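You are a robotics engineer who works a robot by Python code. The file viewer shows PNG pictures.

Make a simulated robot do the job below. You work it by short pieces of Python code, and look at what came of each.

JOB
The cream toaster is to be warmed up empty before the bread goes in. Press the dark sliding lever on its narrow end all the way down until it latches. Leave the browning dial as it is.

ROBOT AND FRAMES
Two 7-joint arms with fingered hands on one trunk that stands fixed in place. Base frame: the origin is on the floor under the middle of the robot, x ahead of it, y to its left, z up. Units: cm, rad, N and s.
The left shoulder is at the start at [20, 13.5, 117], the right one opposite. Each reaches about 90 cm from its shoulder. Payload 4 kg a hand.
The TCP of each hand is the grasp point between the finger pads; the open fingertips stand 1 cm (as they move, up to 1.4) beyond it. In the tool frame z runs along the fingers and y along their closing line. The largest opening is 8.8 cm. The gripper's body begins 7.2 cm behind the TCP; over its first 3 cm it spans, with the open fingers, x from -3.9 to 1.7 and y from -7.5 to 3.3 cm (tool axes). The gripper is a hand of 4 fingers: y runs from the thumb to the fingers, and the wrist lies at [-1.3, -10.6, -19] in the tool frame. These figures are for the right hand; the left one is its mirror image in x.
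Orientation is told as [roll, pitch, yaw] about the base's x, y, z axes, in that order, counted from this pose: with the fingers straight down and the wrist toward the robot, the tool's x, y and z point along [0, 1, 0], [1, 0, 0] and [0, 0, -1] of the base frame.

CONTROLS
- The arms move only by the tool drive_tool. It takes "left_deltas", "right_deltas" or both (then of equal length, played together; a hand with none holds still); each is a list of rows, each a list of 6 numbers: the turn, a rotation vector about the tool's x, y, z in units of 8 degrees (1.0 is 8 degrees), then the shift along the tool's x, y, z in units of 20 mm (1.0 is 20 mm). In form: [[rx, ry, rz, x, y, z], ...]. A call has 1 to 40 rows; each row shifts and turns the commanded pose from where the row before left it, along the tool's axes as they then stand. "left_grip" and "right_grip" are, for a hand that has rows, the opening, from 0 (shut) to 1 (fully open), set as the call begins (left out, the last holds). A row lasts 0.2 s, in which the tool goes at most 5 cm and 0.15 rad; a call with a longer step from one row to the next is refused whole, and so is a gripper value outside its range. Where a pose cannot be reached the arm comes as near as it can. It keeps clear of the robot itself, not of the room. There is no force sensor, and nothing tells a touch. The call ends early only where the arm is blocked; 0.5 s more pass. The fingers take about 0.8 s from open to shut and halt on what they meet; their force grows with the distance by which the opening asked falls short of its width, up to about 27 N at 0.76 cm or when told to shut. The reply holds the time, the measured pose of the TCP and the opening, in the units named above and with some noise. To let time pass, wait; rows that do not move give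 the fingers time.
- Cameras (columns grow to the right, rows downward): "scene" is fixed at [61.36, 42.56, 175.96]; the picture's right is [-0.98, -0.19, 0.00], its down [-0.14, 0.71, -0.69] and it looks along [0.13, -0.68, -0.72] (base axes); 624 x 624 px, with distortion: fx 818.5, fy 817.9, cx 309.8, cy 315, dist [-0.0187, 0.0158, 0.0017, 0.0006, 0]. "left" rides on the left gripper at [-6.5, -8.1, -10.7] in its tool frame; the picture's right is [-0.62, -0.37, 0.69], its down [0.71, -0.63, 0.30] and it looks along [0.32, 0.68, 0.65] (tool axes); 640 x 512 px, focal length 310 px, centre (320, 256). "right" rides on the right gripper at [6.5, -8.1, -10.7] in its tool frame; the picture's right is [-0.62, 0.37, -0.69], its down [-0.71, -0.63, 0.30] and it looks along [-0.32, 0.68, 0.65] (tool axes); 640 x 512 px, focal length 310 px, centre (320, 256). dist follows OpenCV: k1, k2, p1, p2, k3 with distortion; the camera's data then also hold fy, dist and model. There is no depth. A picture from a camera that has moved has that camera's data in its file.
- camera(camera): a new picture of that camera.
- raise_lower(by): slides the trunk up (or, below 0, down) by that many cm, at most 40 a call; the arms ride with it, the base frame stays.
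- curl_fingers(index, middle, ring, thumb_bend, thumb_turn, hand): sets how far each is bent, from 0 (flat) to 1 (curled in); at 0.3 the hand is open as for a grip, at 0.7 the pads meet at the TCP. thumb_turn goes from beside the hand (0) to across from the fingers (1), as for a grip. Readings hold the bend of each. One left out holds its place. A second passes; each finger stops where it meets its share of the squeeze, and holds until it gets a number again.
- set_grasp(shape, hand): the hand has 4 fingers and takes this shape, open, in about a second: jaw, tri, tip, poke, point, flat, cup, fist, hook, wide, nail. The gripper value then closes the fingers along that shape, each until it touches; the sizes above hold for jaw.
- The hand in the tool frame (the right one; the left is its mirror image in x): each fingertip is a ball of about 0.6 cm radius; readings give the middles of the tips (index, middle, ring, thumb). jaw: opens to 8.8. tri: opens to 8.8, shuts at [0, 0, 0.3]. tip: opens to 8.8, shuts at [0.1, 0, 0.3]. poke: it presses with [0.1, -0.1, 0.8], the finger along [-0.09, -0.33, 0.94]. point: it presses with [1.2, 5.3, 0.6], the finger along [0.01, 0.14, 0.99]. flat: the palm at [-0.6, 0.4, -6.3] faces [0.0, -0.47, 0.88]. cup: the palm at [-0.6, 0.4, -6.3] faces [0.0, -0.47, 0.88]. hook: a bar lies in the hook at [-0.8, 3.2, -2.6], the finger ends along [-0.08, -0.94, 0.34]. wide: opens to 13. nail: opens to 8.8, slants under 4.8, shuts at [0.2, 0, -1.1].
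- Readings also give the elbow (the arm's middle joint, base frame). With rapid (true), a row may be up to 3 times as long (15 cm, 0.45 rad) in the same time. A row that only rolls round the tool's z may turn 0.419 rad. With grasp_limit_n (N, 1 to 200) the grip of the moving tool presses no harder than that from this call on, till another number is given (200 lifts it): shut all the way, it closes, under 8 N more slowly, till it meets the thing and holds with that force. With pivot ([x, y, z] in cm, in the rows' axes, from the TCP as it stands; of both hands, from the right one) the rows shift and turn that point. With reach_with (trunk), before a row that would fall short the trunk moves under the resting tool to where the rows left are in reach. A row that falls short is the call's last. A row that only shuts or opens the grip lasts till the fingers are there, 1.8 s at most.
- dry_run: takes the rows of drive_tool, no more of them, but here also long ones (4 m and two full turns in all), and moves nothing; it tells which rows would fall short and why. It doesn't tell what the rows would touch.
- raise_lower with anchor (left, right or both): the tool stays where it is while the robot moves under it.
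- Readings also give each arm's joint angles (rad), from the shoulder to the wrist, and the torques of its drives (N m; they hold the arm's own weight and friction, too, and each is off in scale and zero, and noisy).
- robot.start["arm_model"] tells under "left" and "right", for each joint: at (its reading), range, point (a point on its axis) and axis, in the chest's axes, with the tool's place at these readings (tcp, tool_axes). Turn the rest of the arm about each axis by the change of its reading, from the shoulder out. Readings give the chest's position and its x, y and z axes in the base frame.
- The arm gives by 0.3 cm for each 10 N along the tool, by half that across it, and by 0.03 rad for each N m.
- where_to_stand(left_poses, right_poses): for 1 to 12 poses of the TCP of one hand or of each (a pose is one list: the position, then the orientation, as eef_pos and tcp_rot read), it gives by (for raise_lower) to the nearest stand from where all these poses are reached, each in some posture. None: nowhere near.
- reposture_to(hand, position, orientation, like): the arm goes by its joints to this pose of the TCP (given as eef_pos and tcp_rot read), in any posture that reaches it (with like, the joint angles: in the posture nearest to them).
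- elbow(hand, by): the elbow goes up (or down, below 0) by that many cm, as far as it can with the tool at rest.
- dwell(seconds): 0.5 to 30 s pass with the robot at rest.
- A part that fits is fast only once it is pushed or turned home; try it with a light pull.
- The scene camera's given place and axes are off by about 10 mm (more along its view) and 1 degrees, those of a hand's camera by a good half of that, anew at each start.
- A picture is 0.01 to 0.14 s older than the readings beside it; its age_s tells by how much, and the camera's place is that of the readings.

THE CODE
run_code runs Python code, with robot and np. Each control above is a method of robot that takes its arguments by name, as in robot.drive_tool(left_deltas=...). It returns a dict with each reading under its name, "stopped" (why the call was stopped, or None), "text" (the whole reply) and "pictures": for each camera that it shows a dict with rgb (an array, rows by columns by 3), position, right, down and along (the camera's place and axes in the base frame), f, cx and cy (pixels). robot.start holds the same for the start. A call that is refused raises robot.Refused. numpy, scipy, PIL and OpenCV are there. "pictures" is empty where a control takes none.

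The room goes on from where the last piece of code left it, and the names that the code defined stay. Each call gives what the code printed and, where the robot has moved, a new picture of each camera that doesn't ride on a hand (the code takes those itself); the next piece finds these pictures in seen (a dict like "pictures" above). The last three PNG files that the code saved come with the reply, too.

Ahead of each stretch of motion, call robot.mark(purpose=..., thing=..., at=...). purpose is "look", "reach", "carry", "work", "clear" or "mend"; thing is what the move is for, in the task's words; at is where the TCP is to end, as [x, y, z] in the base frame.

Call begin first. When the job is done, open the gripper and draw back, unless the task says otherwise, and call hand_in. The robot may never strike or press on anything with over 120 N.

Request:
begin()

```text
The code runs in /workdir/runs/start0.
time: 0.0
left_eef_pos: [56.72, 15.72, 127.95]
left_tcp_rot: [0.0, 0.002, -0.001]
left_opening: 8.74
left_shape: jaw
left_bend: [0.3, 0.3, 0.3, 0.3, 0.97]
left_fingertips: [[-0.47, 4.91, 0.17], [0.95, 4.94, 0.23], [2.32, 5.01, -0.06], [0.02, -4.98, 0.13]]
left_joint angles: [0.009, -0.253, -0.101, 2.119, 0.075, 0.634, -0.162]
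left_joint torques: [-0.4, -3.82, 0.16, -6.39, 0.07, -0.6, -0.12]
left_elbow: [14.38, 13.53, 152.96]
right_eef_pos: [55.47, -32.28, 130.99]
right_tcp_rot: [0.001, 0.002, 0.0]
right_opening: 8.77
right_shape: jaw
right_bend: [0.3, 0.3, 0.3, 0.3, 0.97]
right_fingertips: [[0.53, 4.87, 0.13], [-0.92, 4.98, 0.27], [-2.36, 4.98, -0.03], [0.0, -4.99, 0.14]]
right_joint angles: [0.532, -0.108, -0.134, 1.892, 0.483, 0.885, -0.888]
right_joint torques: [-0.08, -6.57, 0.14, -5.67, 0.27, -0.35, -0.01]
right_elbow: [19.31, -13.79, 153.35]
trunk travel left (down, up): [-62.5, 14.5]
chest position: [20.12, 0.04, 116.96]
chest axes: [[1.0, -0.0002, -0.001], [0.0002, 1.0, 0.0001], [0.001, -0.0001, 1.0]]
at 0 s; pictures: scene
```

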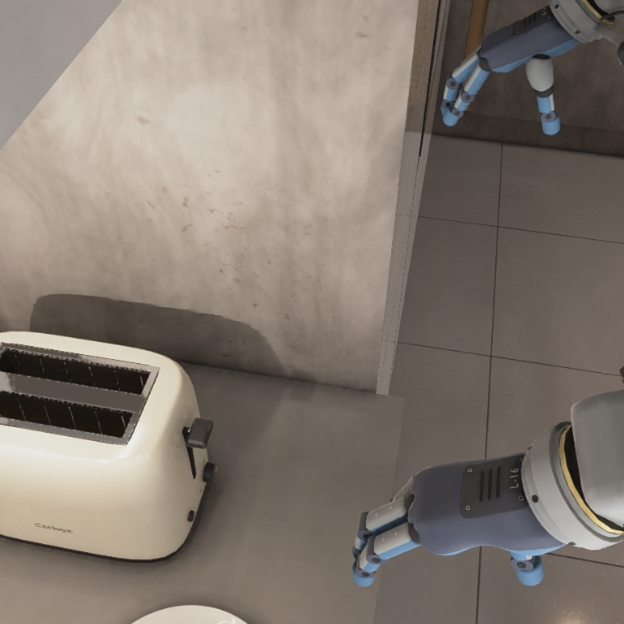

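```python
from PIL import Image
import cv2
print(robot.start.keys())
print(robot.start['arm_model'])
P={}
for c in ['scene','left','right']:
    r=robot.camera(camera=c)
    p=r['pictures'][c]; P[c]=p
    print(c,{k:v for k,v in p.items() if k!='rgb'})
Image.fromarray(P['left']['rgb']).resize((1280,1024),Image.LANCZOS).save('l.png')
Image.fromarray(P['right']['rgb']).save('r.png')
Image.fromarray(P['scene']['rgb']).crop((100,360,280,580)).resize((900,1100),Image.LANCZOS).save('s.png')
```

```text
dict_keys(['stopped', 'text', 'time', 'left_eef_pos', 'left_tcp_rot', 'left_opening', 'left_shape', 'left_bend', 'left_fingertips', 'left_joint angles', 'left_joint torques', 'left_elbow', 'right_eef_pos', 'right_tcp_rot', 'right_opening', 'right_shape', 'right_bend', 'right_fingertips', 'right_joint angles', 'right_joint torques', 'right_elbow', 'trunk travel left (down, up)', 'chest position', 'chest axes', 'pictures', 'arm_model'])
{'left': {'at': [0.00942, -0.25325, -0.1014, 2.1197, 0.0754, 0.63321, -0.16232], 'range': [[-2.16421, 2.16421], [-1.46608, 2.05949], [-2.56563, 2.56563], [0.03491, 2.56563], [-2.86234, 2.86234], [-2.00713, 2.00713], [-3.00197, 3.00197]], 'point': [[-0.11, 13.51, -14.95], [-0.12, 13.51, 0.05], [-2.84, 13.48, 10.51], [-5.63, 13.84, 35.85], [5.17, 15.02, 36.41], [25.85, 17.09, 30.08], [30.07, 17.09, 24.49]], 'axis': [[-0.001, 0.0001, 1.0], [-0.0095, 1.0, -0.0001], [0.2516, 0.0023, -0.9678], [-0.1075, 0.9939, -0.0256], [-0.9518, -0.0954, 0.2914], [-0.1288, 0.9869, -0.0975], [-0.6026, 0.0002, 0.798]], 'slides': [False, False, False, False, False, False, False], 'tcp': [36.46, 15.83, 11.11], 'tool_axes': [[0.0002, 1.0, -0.0001], [1.0, -0.0002, 0.001], [0.001, -0.0001, -1.0]]}, 'right': {'at': [0.5318, -0.10838, -0.13422, 1.89159, 0.48346, 0.88541, -0.88837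], 'range': [[-2.16421, 2.16421], [-1.46608, 2.05949], [-2.56563, 2.56563], [0.03491, 2.56563], [-2.86234, 2.86234], [-2.00713, 2.00713], [-3.00197, 3.00197]], 'point': [[-0.11, -13.49, -14.95], [-0.12, -13.49, 0.05], [-1.14, -12.9, 10.8], [-0.63, -13.79, 36.27], [7.84, -20.46, 37.74], [24.59, -33.52, 33.15], [28.81, -33.52, 27.57]], 'axis': [[0.001, -0.0001, -1.0], [0.5071, 0.8619, 0.0005], [-0.0943, 0.0549, 0.994], [0.6172, 0.7867, 0.0151], [0.771, -0.6009, -0.2108], [0.6194, 0.6307, 0.4676], [0.6027, -0.0002, -0.798]], 'slides': [False, False, False, False, False, False, False], 'tcp': [35.21, -32.26, 14.18], 'tool_axes': [[0.0002, 1.0, -0.0001], [1.0, -0.0002, 0.0011], [0.0011, -0.0001, -1.0]]}}
scene {'position': array([ 61.36,  42.56, 175.96]), 'right': array([-0.9812, -0.1932,  0.    ]), 'down': array([-0.1392,  0.7067, -0.6936]), 'along': array([ 0.134 , -0.6806, -0.7203]), 'f': 818.5, 'cx': 309.8, 'cy': 315.0, 'fy': 817.9, 'dist': array([-0.0187,  0.0158,  0.0017,  0.0006,  0.    ]), 'model': 'radial', 'age_s': 0.107}
left {'position': array([ 48.55,   9.25, 138.68]), 'right': array([-0.3695, -0.6186, -0.6934]), 'down': array([-0.6287,  0.7159, -0.3037]), 'along': array([ 0.6843,  0.3237, -0.6535]), 'f': 310.5, 'cx': 320.0, 'cy': 256.0, 'age_s': 0.111}
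right {'position': array([ 47.36, -25.8 , 141.98]), 'right': array([ 0.3687, -0.6198,  0.6927]), 'down': array([-0.631 , -0.7141, -0.3032]), 'along': array([ 0.6826, -0.3254, -0.6544]), 'f': 310.5, 'cx': 320.0, 'cy': 256.0, 'age_s': 0.094}
at 0 s; pictures: l.png, r.png, s.png
```

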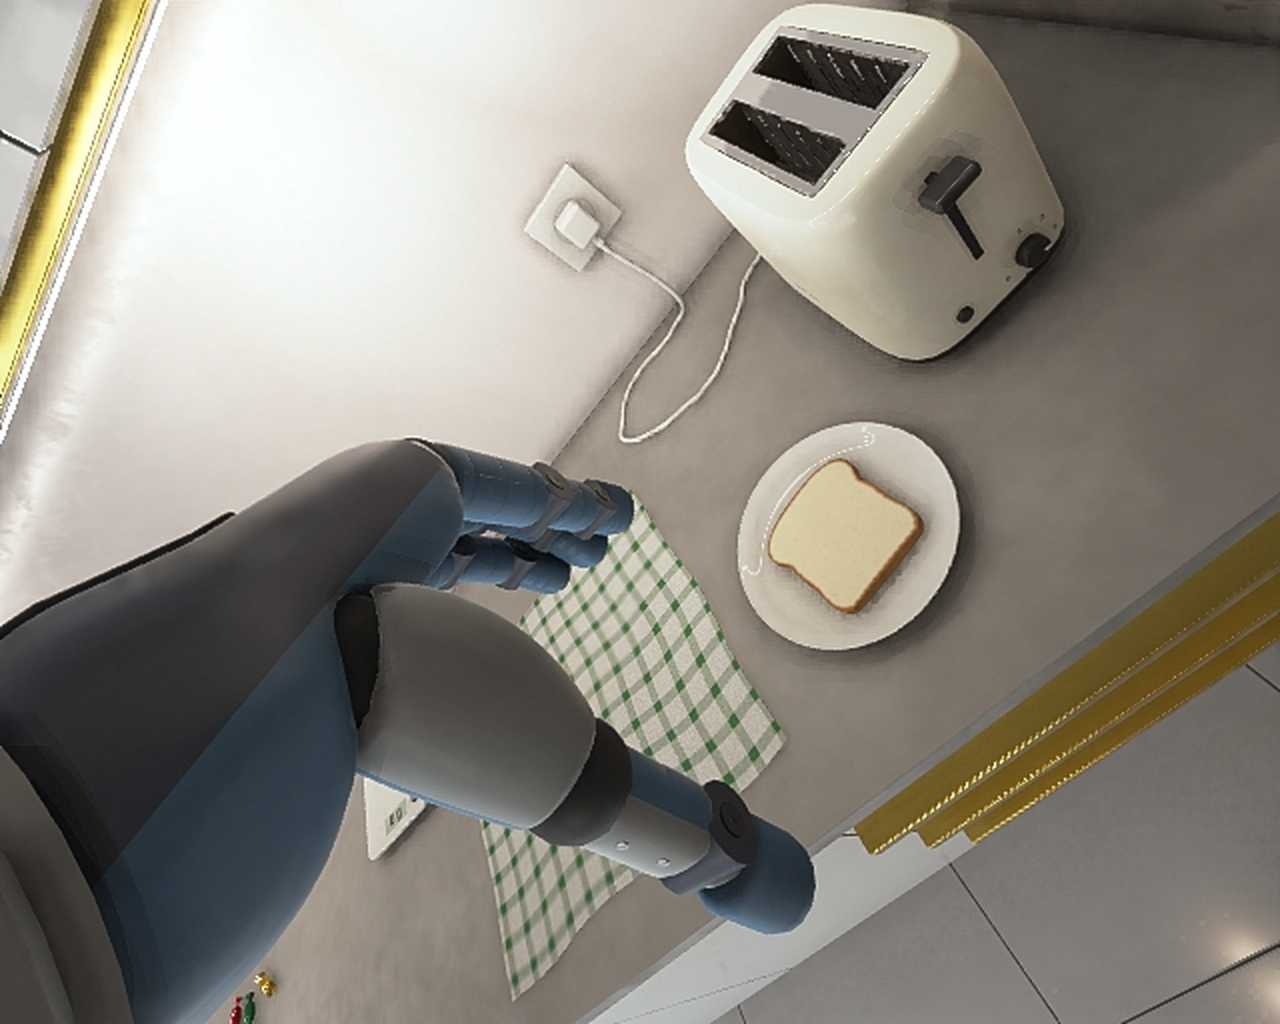

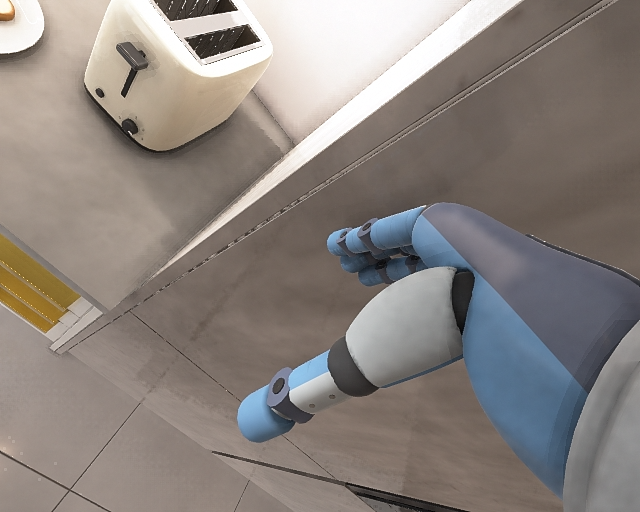

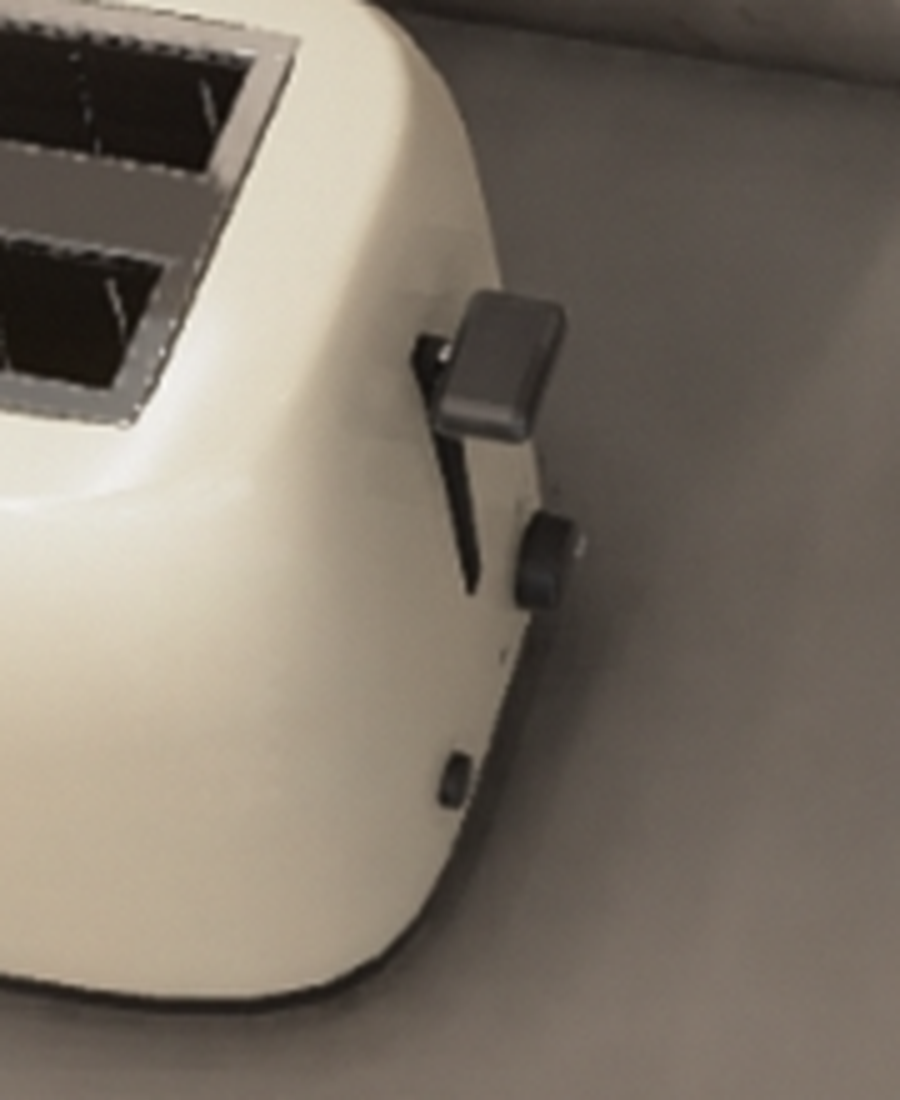

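```python
def crop(p,box,s,name):
    im=Image.fromarray(p['rgb']).crop(box).resize(((box[2]-box[0])*s,(box[3]-box[1])*s),Image.BICUBIC)
    a=np.array(im).astype(float)/255
    a=(a**0.7*255).astype(np.uint8)
    a=np.ascontiguousarray(a)
    for x in range((box[0]+9)//10*10,box[2],10):
        X=int((x-box[0]+.5)*s); cv2.line(a,(X,0),(X,10),(255,0,0),1); cv2.putText(a,str(x),(X-12,22),0,0.4,(255,0,0),1)
    for y in range((box[1]+9)//10*10,box[3],10):
        Y=int((y-box[1]+.5)*s); cv2.line(a,(0,Y),(10,Y),(255,0,0),1); cv2.putText(a,str(y),(12,Y+4),0,0.4,(255,0,0),1)
    Image.fromarray(a).save(name)
crop(P['left'],(440,60,540,170),10,'l.png')
crop(P['right'],(80,30,180,140),10,'r.png')
crop(P['scene'],(150,410,250,530),10,'s.png')
```

```text
at 0 s; pictures: l.png, r.png, s.png
```

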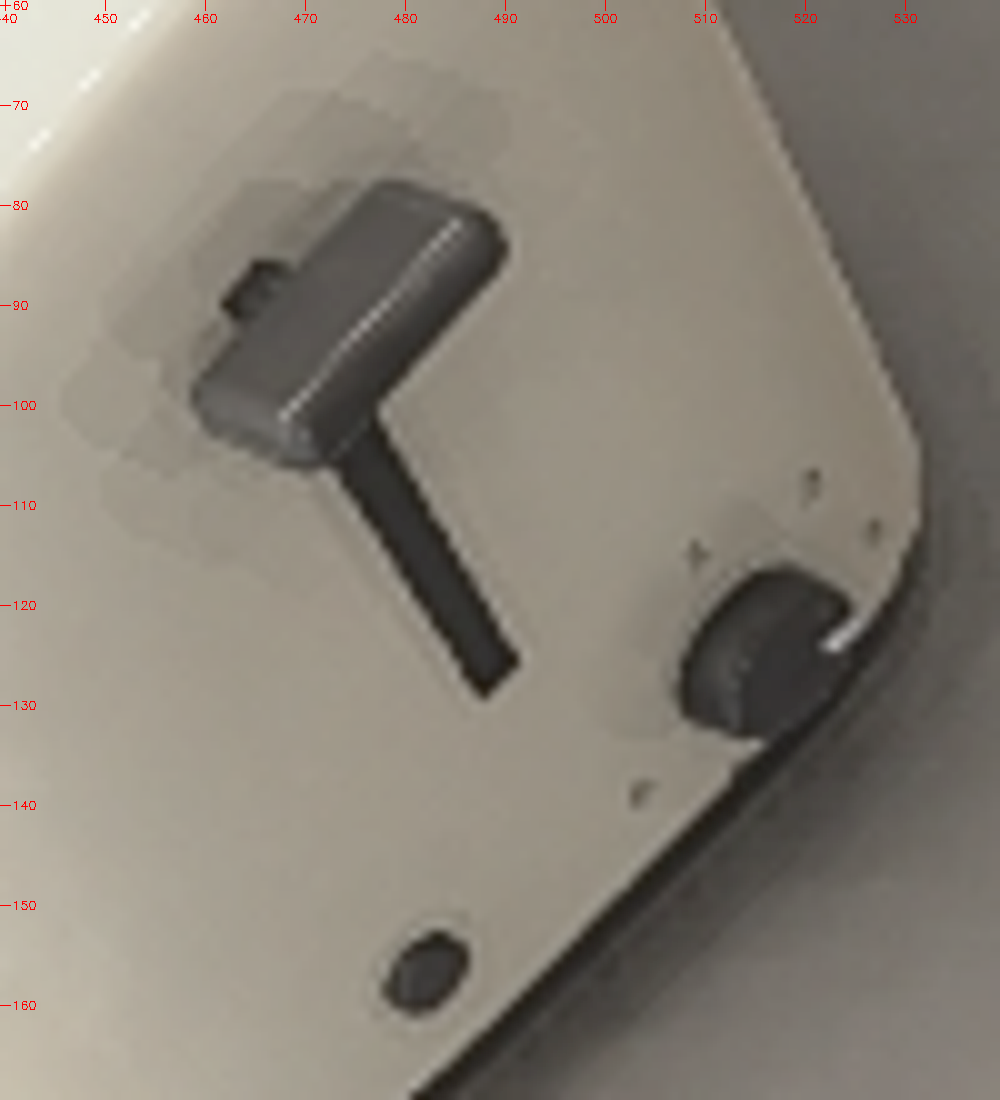

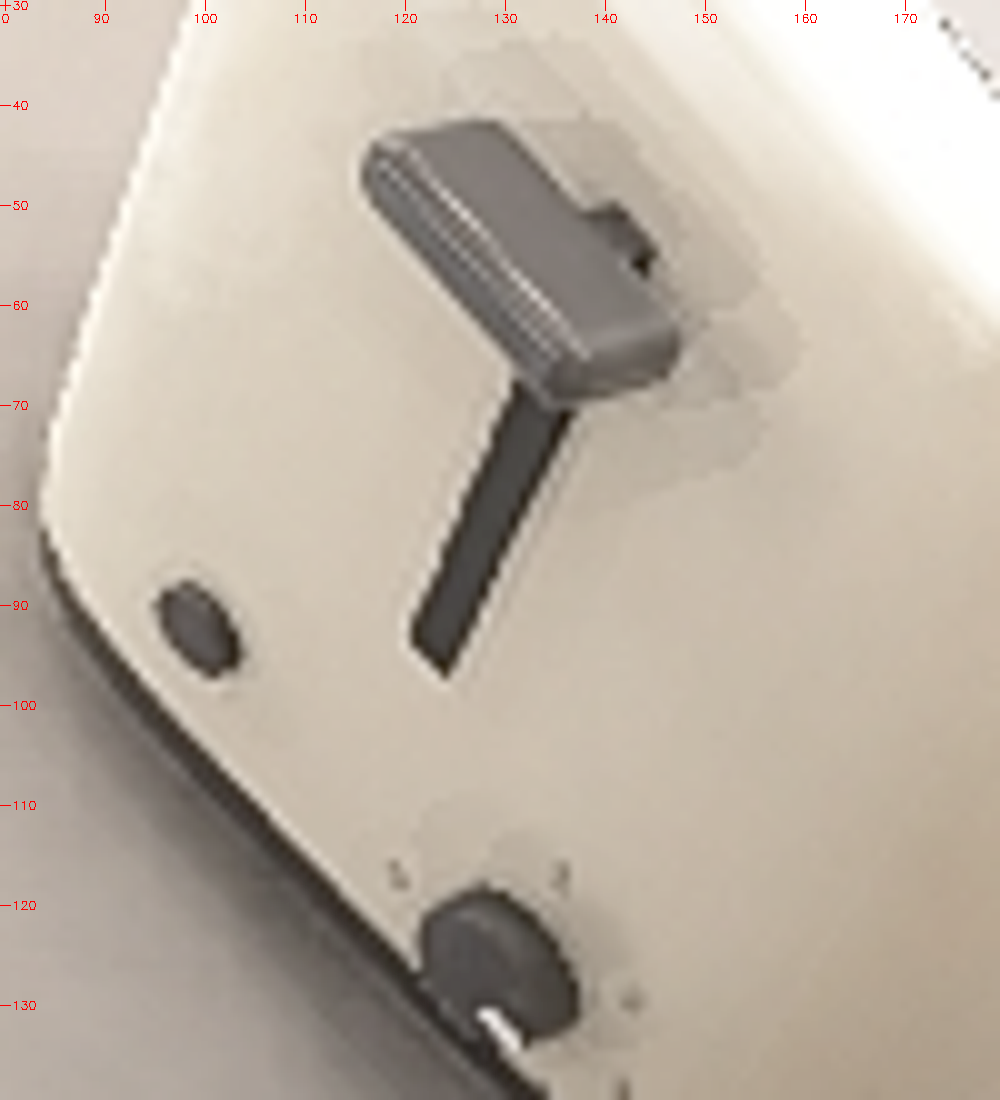

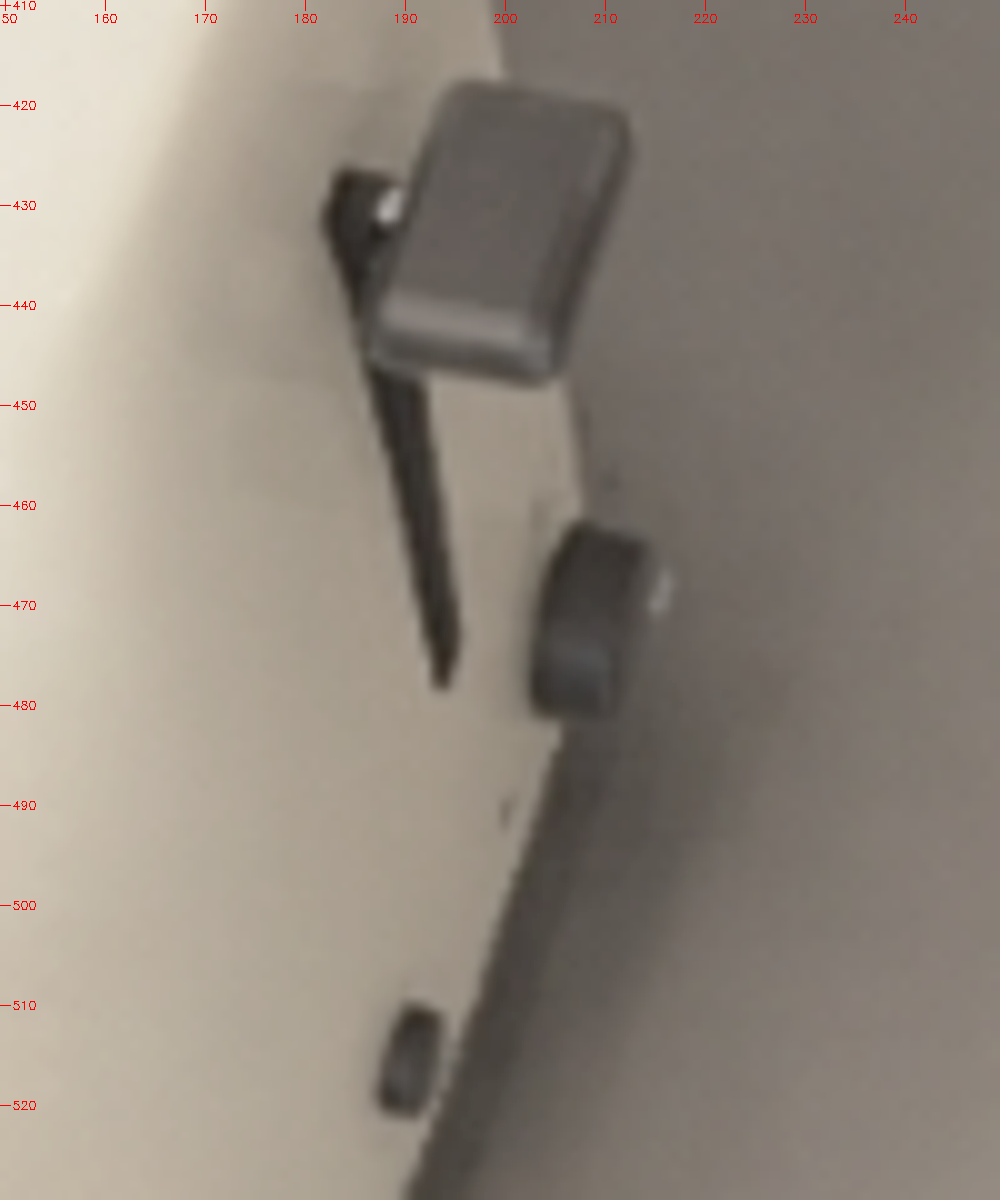

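```python
def ray(p,uv):
    if 'dist' in p:
        K=np.array([[p['f'],0,p['cx']],[0,p['fy'],p['cy']],[0,0,1]])
        x,y=cv2.undistortPoints(np.array([[uv]],float),K,np.array(p['dist'])).ravel()
    else:
        x,y=(uv[0]-p['cx'])/p['f'],(uv[1]-p['cy'])/p['f']
    d=p['right']*x+p['down']*y+p['along']
    return np.array(p['position']),d/np.linalg.norm(d)
def proj(p,X):
    v=np.array(X)-p['position']; x,y=v@p['right']/(v@p['along']),v@p['down']/(v@p['along'])
    if 'dist' in p:
        k1,k2,p1,p2,k3=p['dist'];r2=x*x+y*y;k=1+k1*r2+k2*r2*r2
        x,y=x*k+2*p1*x*y+p2*(r2+2*x*x),y*k+p1*(r2+2*y*y)+2*p2*x*y
    return np.array([p['cx']+p['f']*x,p['cy']+p.get('fy',p['f'])*y])
def tri(obs):
    A=np.zeros((3,3));b=np.zeros(3);R=[]
    for p,uv in obs:
        o,d=ray(p,uv);M=np.eye(3)-np.outer(d,d);A+=M;b+=M@o;R.append((o,M))
    X=np.linalg.solve(A,b)
    return X,[round(float(np.linalg.norm(M@(X-o))),2) for o,M in R]
F={
'slot_bot':dict(left=(489.7,127.3),right=(122.3,95.3),scene=(194.3,475.5)),
'slot_top':dict(left=(463.7,87.7),right=(143,52.3),scene=(182.8,429)),
'button':dict(left=(482.5,157),right=(98.8,92.8),scene=(191.8,516)),
'dialmark_in':dict(left=(522.5,124.3),right=(127.8,130.7),scene=(214.8,470.5)),
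'lever_c':dict(left=(474.5,92),right=(131.5,55.7),scene=(199.3,433)),
'lever_top':dict(left=(472,89.5),right=(132.3,53.3),scene=(198.5,430)),
'lever_front_L':dict(left=(468,101.5),right=(119.5,44.5),scene=(202.5,442)),
'lever_front_R':dict(left=(485.3,81.5),right=(137.5,65),scene=(209.5,422)),
'num0':dict(left=(503.5,139),right=(119.3,117),scene=(200,490.5)),
}
np.set_printoptions(precision=2,suppress=True)
for k,o in F.items():
    print(k,tri([(P[c],uv) for c,uv in o.items()]),'LR',tri([(P[c],o[c]) for c in ['left','right']]),'LS',tri([(P[c],o[c]) for c in ['left','scene']]))
crop(P['left'],(330,0,550,200),5,'l.png')
crop(P['right'],(70,0,300,170),5,'r.png')
crop(P['scene'],(0,320,250,580),4,'s.png')
```

```text
slot_bot (array([83.82, -5.04, 96.85]), [0.79, 0.62, 0.21]) LR (array([83.35, -5.11, 97.29]), [0.68, 0.68]) LS (array([84.44, -5.88, 95.05]), [0.17, 0.17])
slot_top (array([ 84.23,  -5.01, 105.75]), [0.68, 0.63, 0.13]) LR (array([ 83.92,  -5.08, 106.02]), [0.64, 0.64]) LS (array([ 84.67,  -5.63, 104.5 ]), [0.08, 0.08])
button (array([83.59, -1.93, 93.32]), [0.77, 0.63, 0.17]) LR (array([83.18, -2.01, 93.74]), [0.68, 0.68]) LS (array([84.11, -2.61, 91.6 ]), [0.19, 0.19])
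dialmark_in (array([82.66, -8.5 , 93.1 ]), [0.86, 0.64, 0.26]) LR (array([82.07, -8.55, 93.75]), [0.7, 0.7]) LS (array([83.43, -9.65, 90.81]), [0.12, 0.12])
lever_c (array([ 82.39,  -5.  , 105.56]), [0.71, 0.61, 0.18]) LR (array([ 81.97,  -5.09, 105.93]), [0.63, 0.63]) LS (array([ 82.91,  -5.74, 104.14]), [0.06, 0.06])
lever_top (array([ 82.43,  -4.98, 106.04]), [0.62, 0.52, 0.16]) LR (array([ 82.07,  -5.05, 106.35]), [0.55, 0.55]) LS (array([ 82.89,  -5.63, 104.82]), [0.07, 0.07])
lever_front_L (array([ 81.65,  -3.61, 106.02]), [0.66, 0.6, 0.11]) LR (array([ 81.4 ,  -3.67, 106.24]), [0.62, 0.62]) LS (array([ 82.02,  -4.17, 104.83]), [0.12, 0.12])
lever_front_R (array([ 81.72,  -6.4 , 105.9 ]), [0.63, 0.61, 0.18]) LR (array([ 81.43,  -6.49, 106.22]), [0.6, 0.6]) LS (array([ 82.1 ,  -7.03, 104.69]), [0.01, 0.01])
num0 (array([83.83, -5.87, 92.41]), [0.84, 0.66, 0.22]) LR (array([83.34, -5.93, 92.93]), [0.72, 0.72]) LS (array([84.49, -6.79, 90.35]), [0.18, 0.18])
at 0 s; pictures: l.png, r.png, s.png
```

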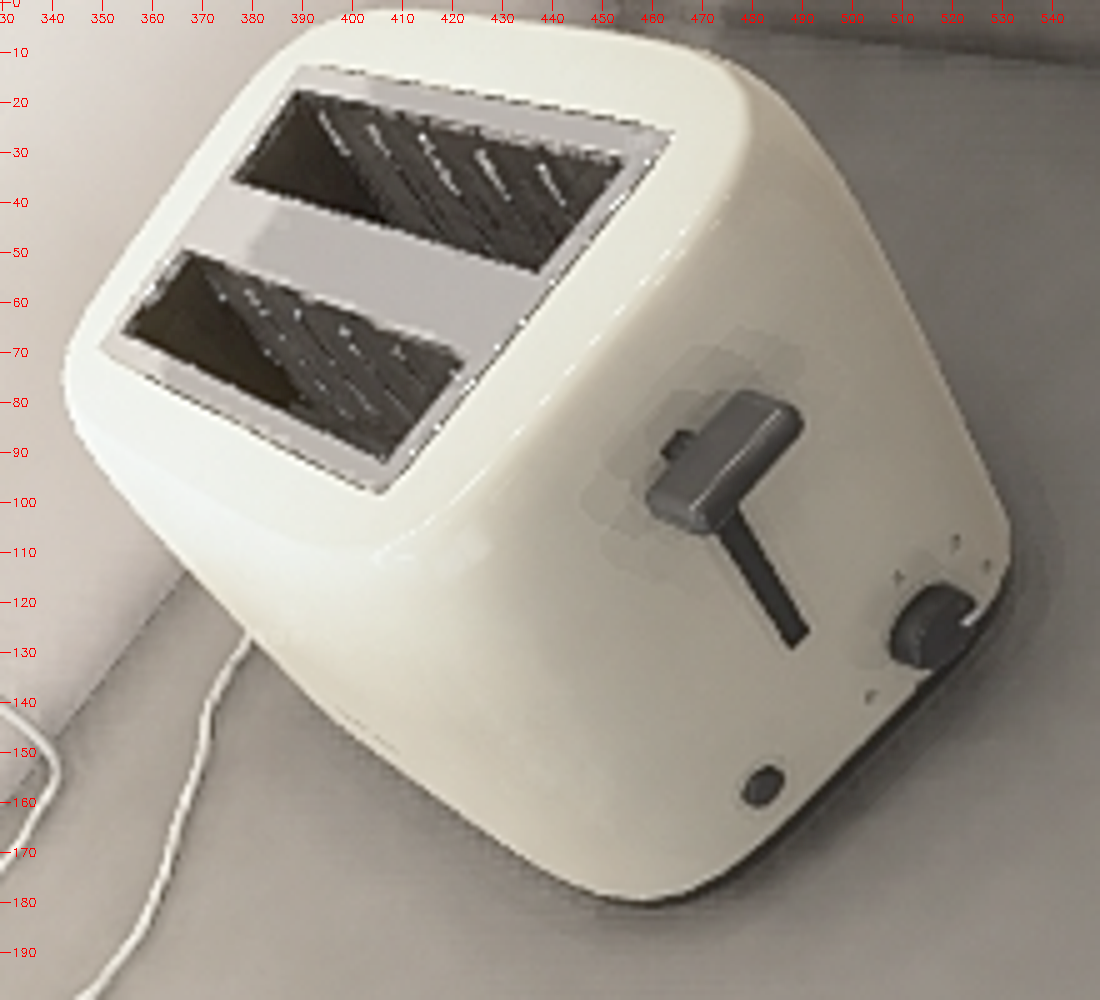

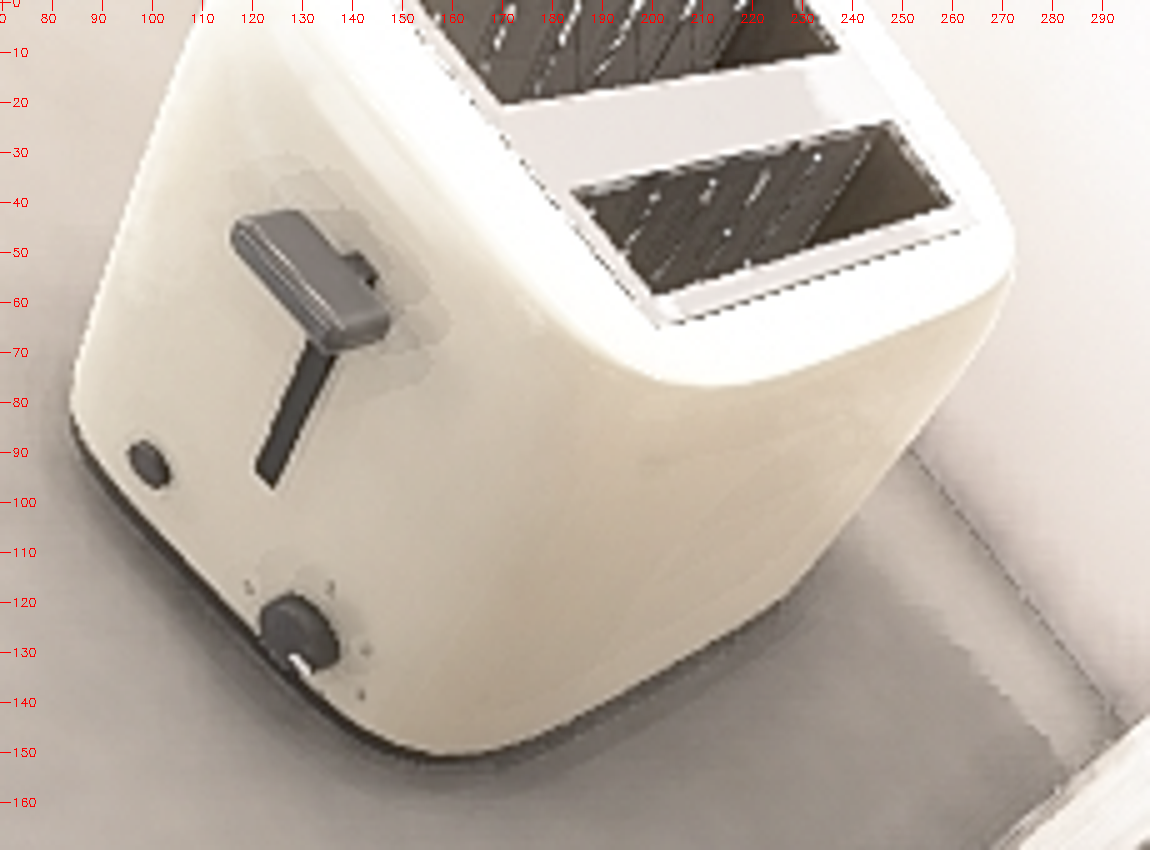

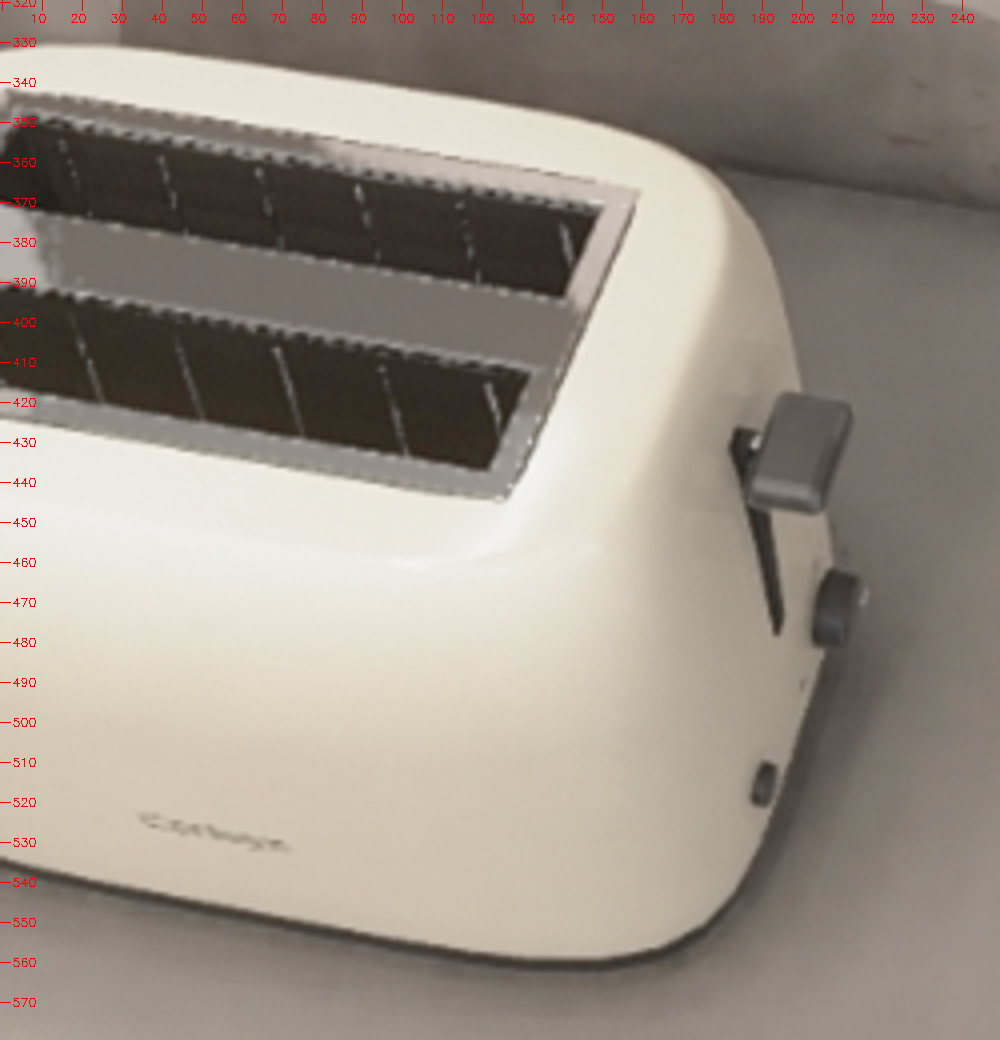

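```python
from scipy.spatial.transform import Rotation as Rot
from scipy.optimize import least_squares
F.update({
'pl_nr':dict(left=(463.5,26),right=(201.5,65),scene=(159,367.3)),
'pl_nl':dict(left=(405.5,98.3),scene=(126,444.3)),
'pl_fr':dict(left=(390.5,12),right=(264.5,44.5),scene=(1.5,341.5)),
'sr_nr':dict(left=(454.5,31),right=(200,58.7),scene=(149.5,371.3)),
'sr_nl':dict(left=(437.5,54),right=(183.5,37.5),scene=(140,394)),
'sr_fl':dict(left=(375.5,35.7),right=(248,23.5)),
'sr_fr':dict(left=(388.5,17.5),right=(260,40.3)),
'sl_nr':dict(left=(422.5,72),right=(169.7,20.3),scene=(132,412.3)),
'sl_nl':dict(left=(407,92),scene=(122,437)),
'sl_fr':dict(left=(367,49.5),right=(237.7,9.7)),
})
def adj(p,d):
    q=dict(p);B=np.array([p['right'],p['down'],p['along']]).T
    B2=B@Rot.from_rotvec(d[3:]).as_matrix()
    q['position']=p['position']+B@d[:3];q['right'],q['down'],q['along']=B2.T
    return q
cams=['scene','left','right']
keys=list(F)
def res(v):
    Q={c:adj(P[c],v[6*i:6*i+6]) for i,c in enumerate(cams)}
    X=v[18:].reshape(-1,3);r=[]
    for k,x in zip(keys,X):
        for c,uv in F[k].items(): r+=list((proj(Q[c],x)-uv)/0.6)
    for i,c in enumerate(cams):
        s=1 if c=='scene' else .55
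        r+=list(v[6*i:6*i+3]/(np.array([.6,.6,1.])*s))+list(v[6*i+3:6*i+6]/(.01*s))
    zs=[x[2] for k,x in zip(keys,X) if k[:3] in('sr_','sl_')]
    r+=list((np.array(zs)-np.mean(zs))/0.1)
    return np.array(r)
v0=np.r_[np.zeros(18),np.concatenate([tri([(P[c],uv) for c,uv in F[k].items()])[0] for k in keys])]
s=least_squares(res,v0,loss='soft_l1')
print(s.cost,s.x[:18].reshape(3,6)*[1,1,1,57.3,57.3,57.3])
for k,x in zip(keys,s.x[18:].reshape(-1,3)):print(k,x)
Q={c:adj(P[c],s.x[6*i:6*i+6]) for i,c in enumerate(cams)}
def onz(p,uv,z):
    o,d=ray(p,uv);return o+d*(z-o[2])/d[2]
print('counter corner',tri([(Q['scene'],(403,397)),(Q['right'],(107,313))]))
for uv in [(403,397),(377,620),(376,392),(200,366),(150,561)]:print(uv,onz(Q['scene'],uv,90))
R0=np.array([[0,1,0],[1,0,0],[0,0,-1.]]).T
def RM(rpy):return Rot.from_euler('xyz',rpy).as_matrix()@R0
st=robot.start
for h in ['left','right']:
    for t in st[h+'_fingertips']:
        X=np.array(st[h+'_eef_pos'])+RM(st[h+'_tcp_rot'])@t
        print(h,proj(P['scene'],X),proj(Q['scene'],X),proj(P[h],X),proj(Q[h],X))
print(robot.where_to_stand(left_poses=[[82,-5,110,0,-0.8,0],[82,-5,97,0,-0.8,0]])['text'])
```

```text
11.815373827022286 [[-0.08 -0.02 -1.09  0.29  0.46 -0.18]
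 [-0.   -0.46  0.08  0.05 -0.62 -0.08]
 [-0.36  0.08 -0.31 -0.11 -0.09 -0.16]]
slot_bot [83.28 -4.92 97.59]
slot_top [ 83.7   -4.9  106.36]
button [83.05 -1.84 94.08]
dialmark_in [82.11 -8.34 93.92]
lever_c [ 81.87  -4.88 106.19]
lever_top [ 81.92  -4.87 106.67]
lever_front_L [ 81.14  -3.51 106.62]
lever_front_R [ 81.2   -6.28 106.52]
num0 [83.27 -5.73 93.22]
pl_nr [ 87.67 -10.11 109.55]
pl_nl [ 87.6    0.28 109.68]
pl_fr [105.95 -10.27 109.51]
sr_nr [ 88.43  -9.3  109.59]
sr_nl [ 88.4   -6.16 109.57]
sr_fl [105.28  -6.23 109.57]
sr_fr [105.2   -9.39 109.59]
sl_nr [ 88.42  -3.65 109.59]
sl_nl [ 88.33  -0.53 109.6 ]
sl_fr [105.01  -3.78 109.59]
counter corner (array([ 61.02, -27.11,  89.64]), [0.4, 0.4])
(403, 397) [ 61.39 -27.02  90.  ]
(377, 620) [60.7   4.27 90.  ]
(376, 392) [ 65.08 -27.16  90.  ]
(200, 366) [ 89.76 -26.94  90.  ]
(150, 561) [87.11  2.45 90.  ]
left [386.74 530.99] [379.19 531.46] [303.18 245.36] [306.52 253.58]
left [383.32 551.  ] [375.79 551.03] [289.44 262.66] [292.73 270.7 ]
left [379.59 568.26] [372.08 567.87] [272.22 276.51] [275.46 284.43]
left [541.34 564.75] [530.3  564.59] [383.52 418.12] [387.32 432.86]
right [461.07 107.67] [453.61 115.63] [333.12 246.26] [339.45 244.57]
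right [460.75 101.28] [453.32 109.31] [346.63 263.33] [352.49 261.44]
right [462.04  91.47] [454.63  99.63] [364.22 278.56] [369.69 276.48]
right [560.13 115.3 ] [550.87 123.65] [251.61 418.61] [262.9  411.36]
by: 0.0
at 0 s; pictures: scene
```

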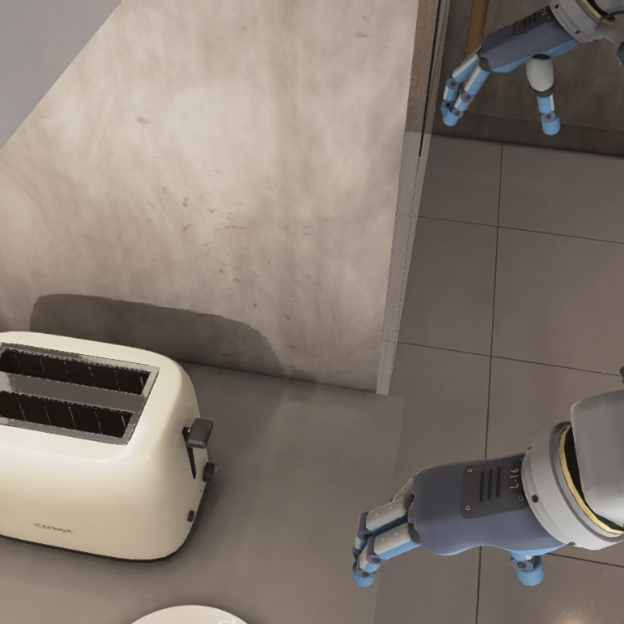

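```python
robot.mark(purpose='reach',thing='dark sliding lever of the toaster',at=[81.3,-4.8,110.5])
r=robot.set_grasp(shape='poke',hand='left')
print(r['text'])
pl=robot.camera(camera='left')['pictures']['left']
Image.fromarray(pl['rgb']).resize((1280,1024),Image.LANCZOS).save('l.png')
ps=robot.camera(camera='scene')['pictures']['scene']
crop(ps,(340,420,624,624),4,'s.png')
```

```text
time: 1.6
left_eef_pos: [56.75, 15.7, 127.97]
left_tcp_rot: [0.0, 0.002, -0.001]
left_opening: 0.0
left_shape: poke
left_bend: [0.67, 0.9, 0.92, 1.0, 0.94]
left_fingertips: [[-0.17, 0.57, 0.39], [0.71, -0.31, -3.44], [2.02, -0.64, -4.26], [-0.9, 0.25, -3.19]]
left_joint angles: [0.01, -0.251, -0.099, 2.119, 0.075, 0.635, -0.161]
left_joint torques: [-0.35, -3.98, 0.06, -6.54, 0.04, -0.54, -0.14]
left_elbow: [14.64, 13.93, 152.7]
right_eef_pos: [55.51, -32.3, 131.0]
right_tcp_rot: [0.001, 0.002, 0.0]
right_opening: 8.77
right_shape: jaw
right_bend: [0.3, 0.3, 0.3, 0.3, 0.97]
right_fingertips: [[0.53, 4.87, 0.13], [-0.92, 4.98, 0.27], [-2.36, 4.98, -0.03], [0.0, -4.99, 0.14]]
right_joint angles: [0.532, -0.106, -0.134, 1.888, 0.482, 0.887, -0.887]
right_joint torques: [-0.1, -6.63, 0.01, -5.61, 0.27, -0.33, 0.0]
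right_elbow: [19.66, -13.78, 153.06]
trunk travel left (down, up): [-62.5, 14.5]
chest position: [20.12, 0.04, 116.96]
chest axes: [[1.0, 0.0, -0.001], [0.0, 1.0, 0.0001], [0.001, -0.0001, 1.0]]
at 2 s; pictures: scene, l.png, s.png
```

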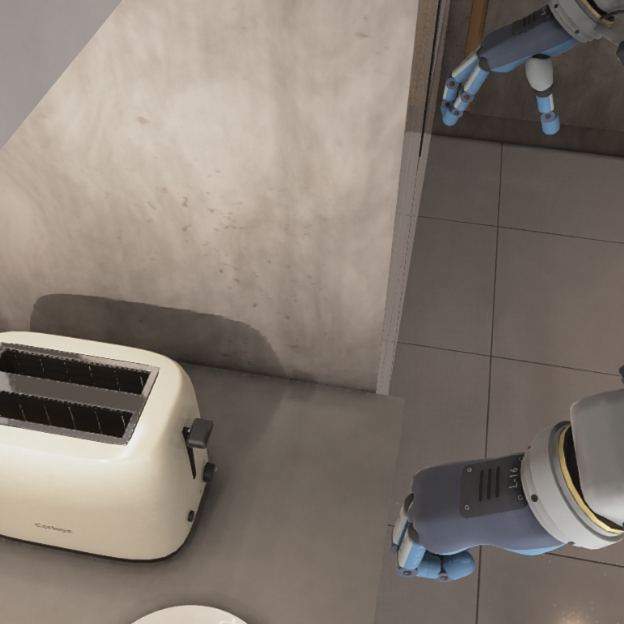

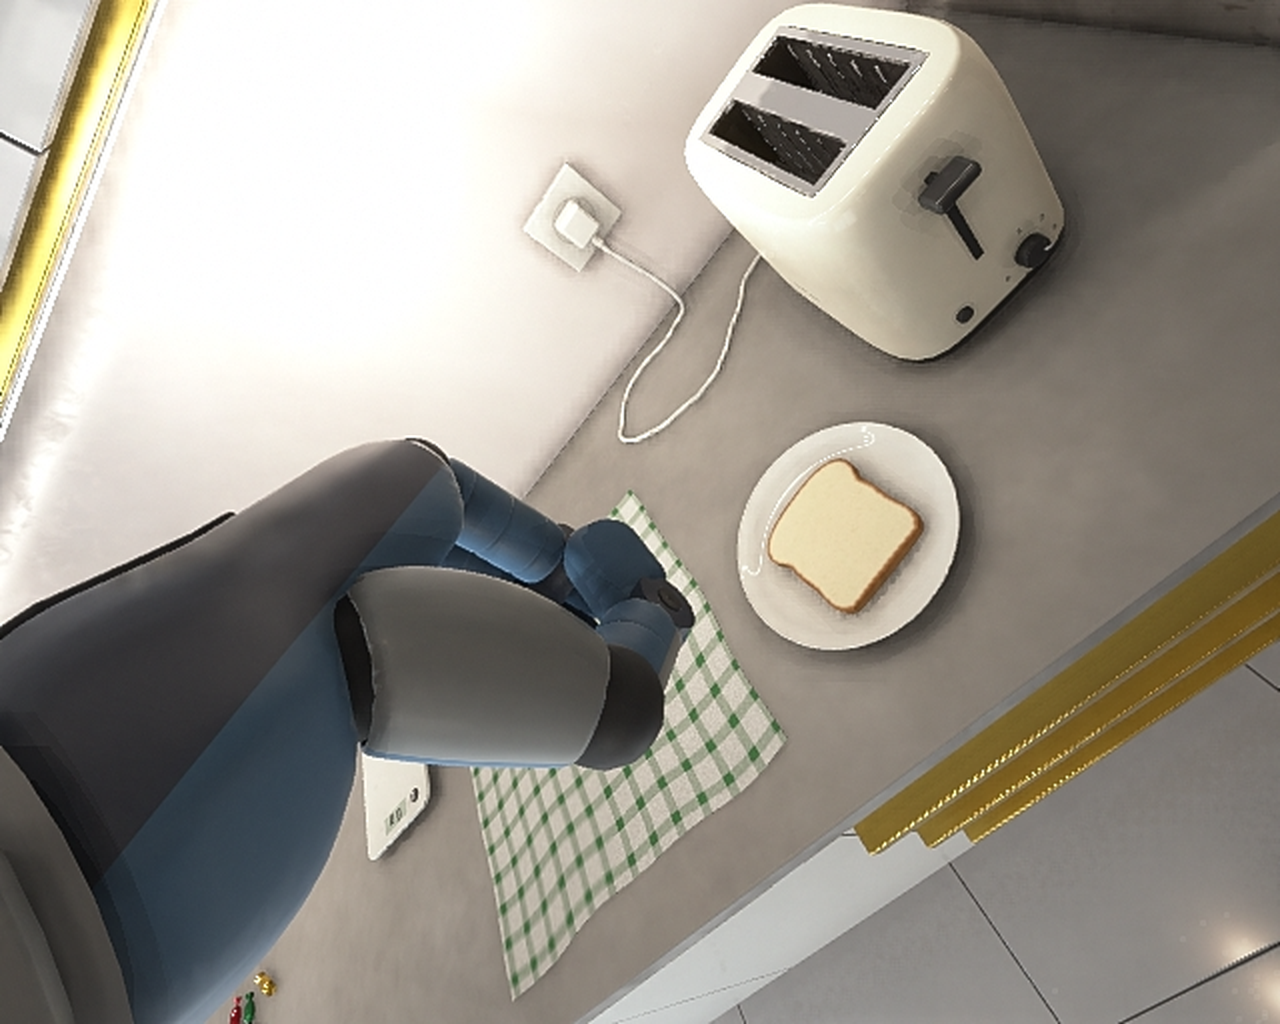

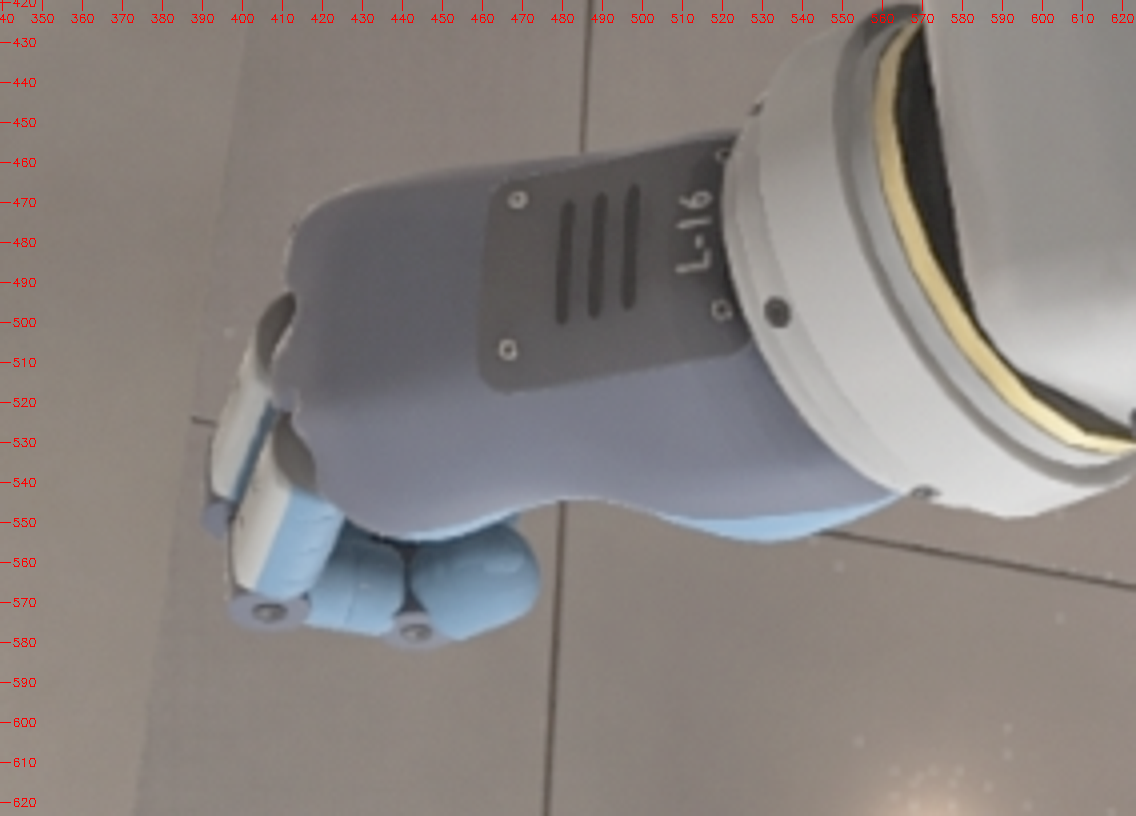

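```python
def rows_for(poses,p0,Ra):
    rows=[];p=np.array(p0,float);R=Ra
    for q,Rq in poses:
        rv=Rot.from_matrix(R.T@Rq).as_rotvec()
        rows.append([float(x) for x in np.r_[np.degrees(rv)/8,R.T@(q-p)/2]])
        p,R=q,Rq
    return rows
def curve(p0,Ra,p1,Rb,n,via=None):
    p0=np.array(p0,float);p1=np.array(p1,float);via=(p0+p1)/2 if via is None else np.array(via,float)
    rv=Rot.from_matrix(Ra.T@Rb).as_rotvec();out=[]
    for i in range(1,n+1):
        t=i/n;u=t*t*(3-2*t)
        out.append(((1-u)**2*p0+2*u*(1-u)*via+u*u*p1,Ra@Rot.from_rotvec(rv*u).as_matrix()))
    return out
p0=np.array(r['left_eef_pos']);Ra=RM(r['left_tcp_rot'])
Rb=RM([0,-0.80,0]);p1=np.array([81.0,-4.7,109.8])
path=curve(p0,Ra,p1,Rb,14,via=[74,1,120])
rows=rows_for(path,p0,Ra)
print(max(np.linalg.norm(x[3:])*2 for x in rows))
d=robot.dry_run(left_deltas=rows_for(path+curve(p1,Rb,p1-[0,0,12],Rb,6),p0,Ra))
print(d['text'])
```

```text
4.081560815207322
every row is in reach
left fingertips at the last pose, as now bent (base frame): [[81.6, -4.7, 98.1], [78.2, -3.9, 100.1], [77.4, -2.5, 100.5], [78.8, -5.5, 100.3]]
at 2 s; pictures: scene
```

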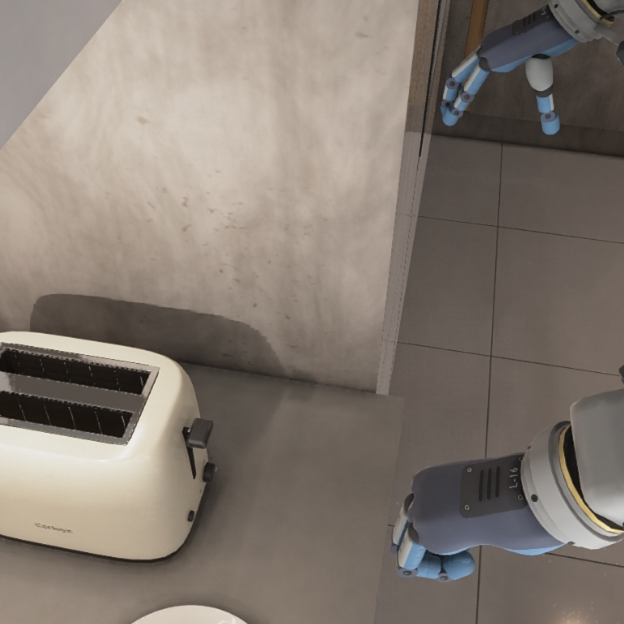

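```python
robot.mark(purpose='reach',thing='dark sliding lever of the toaster',at=[float(x) for x in p1])
r=robot.drive_tool(left_deltas=rows)
print(r['text'])
P2={c:robot.camera(camera=c)['pictures'][c] for c in cams}
Image.fromarray(P2['left']['rgb']).resize((1280,1024),Image.LANCZOS).save('l.png')
crop(P2['scene'],(150,360,300,530),7,'s.png')
crop(P2['right'],(50,0,200,140),7,'r.png')
```

```text
time: 6.4
left_eef_pos: [80.88, -4.48, 109.76]
left_tcp_rot: [0.0, -0.801, 0.002]
left_opening: 0.0
left_shape: poke
left_bend: [0.71, 0.93, 0.95, 1.0, 1.0]
left_fingertips: [[-0.2, -0.02, 0.26], [0.76, -0.28, -3.92], [2.08, -0.61, -4.69], [-0.48, -0.26, -3.49]]
left_joint angles: [0.073, 0.789, 0.611, 1.997, -2.709, 1.197, 2.569]
left_joint torques: [-0.68, -15.44, 2.94, -3.54, -0.48, 0.59, -0.05]
left_elbow: [47.76, 13.09, 140.35]
right_eef_pos: [55.45, -32.27, 131.0]
right_tcp_rot: [0.001, 0.002, 0.0]
right_opening: 8.77
right_shape: jaw
right_bend: [0.3, 0.3, 0.3, 0.3, 0.97]
right_fingertips: [[0.53, 4.87, 0.13], [-0.92, 4.98, 0.27], [-2.36, 4.98, -0.03], [0.0, -4.99, 0.14]]
right_joint angles: [0.532, -0.11, -0.134, 1.892, 0.482, 0.887, -0.888]
right_joint torques: [0.1, -6.57, 0.02, -5.77, 0.27, -0.36, 0.0]
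right_elbow: [19.44, -13.69, 153.47]
left joints allow a turn about the tool's z of: [0.175, -1.571]
trunk travel left (down, up): [-62.5, 14.5]
chest position: [20.16, 0.03, 116.99]
chest axes: [[1.0, 0.0, -0.0014], [0.0, 1.0, 0.0002], [0.0014, -0.0002, 1.0]]
at 6 s; pictures: scene, l.png, s.png, r.png
```

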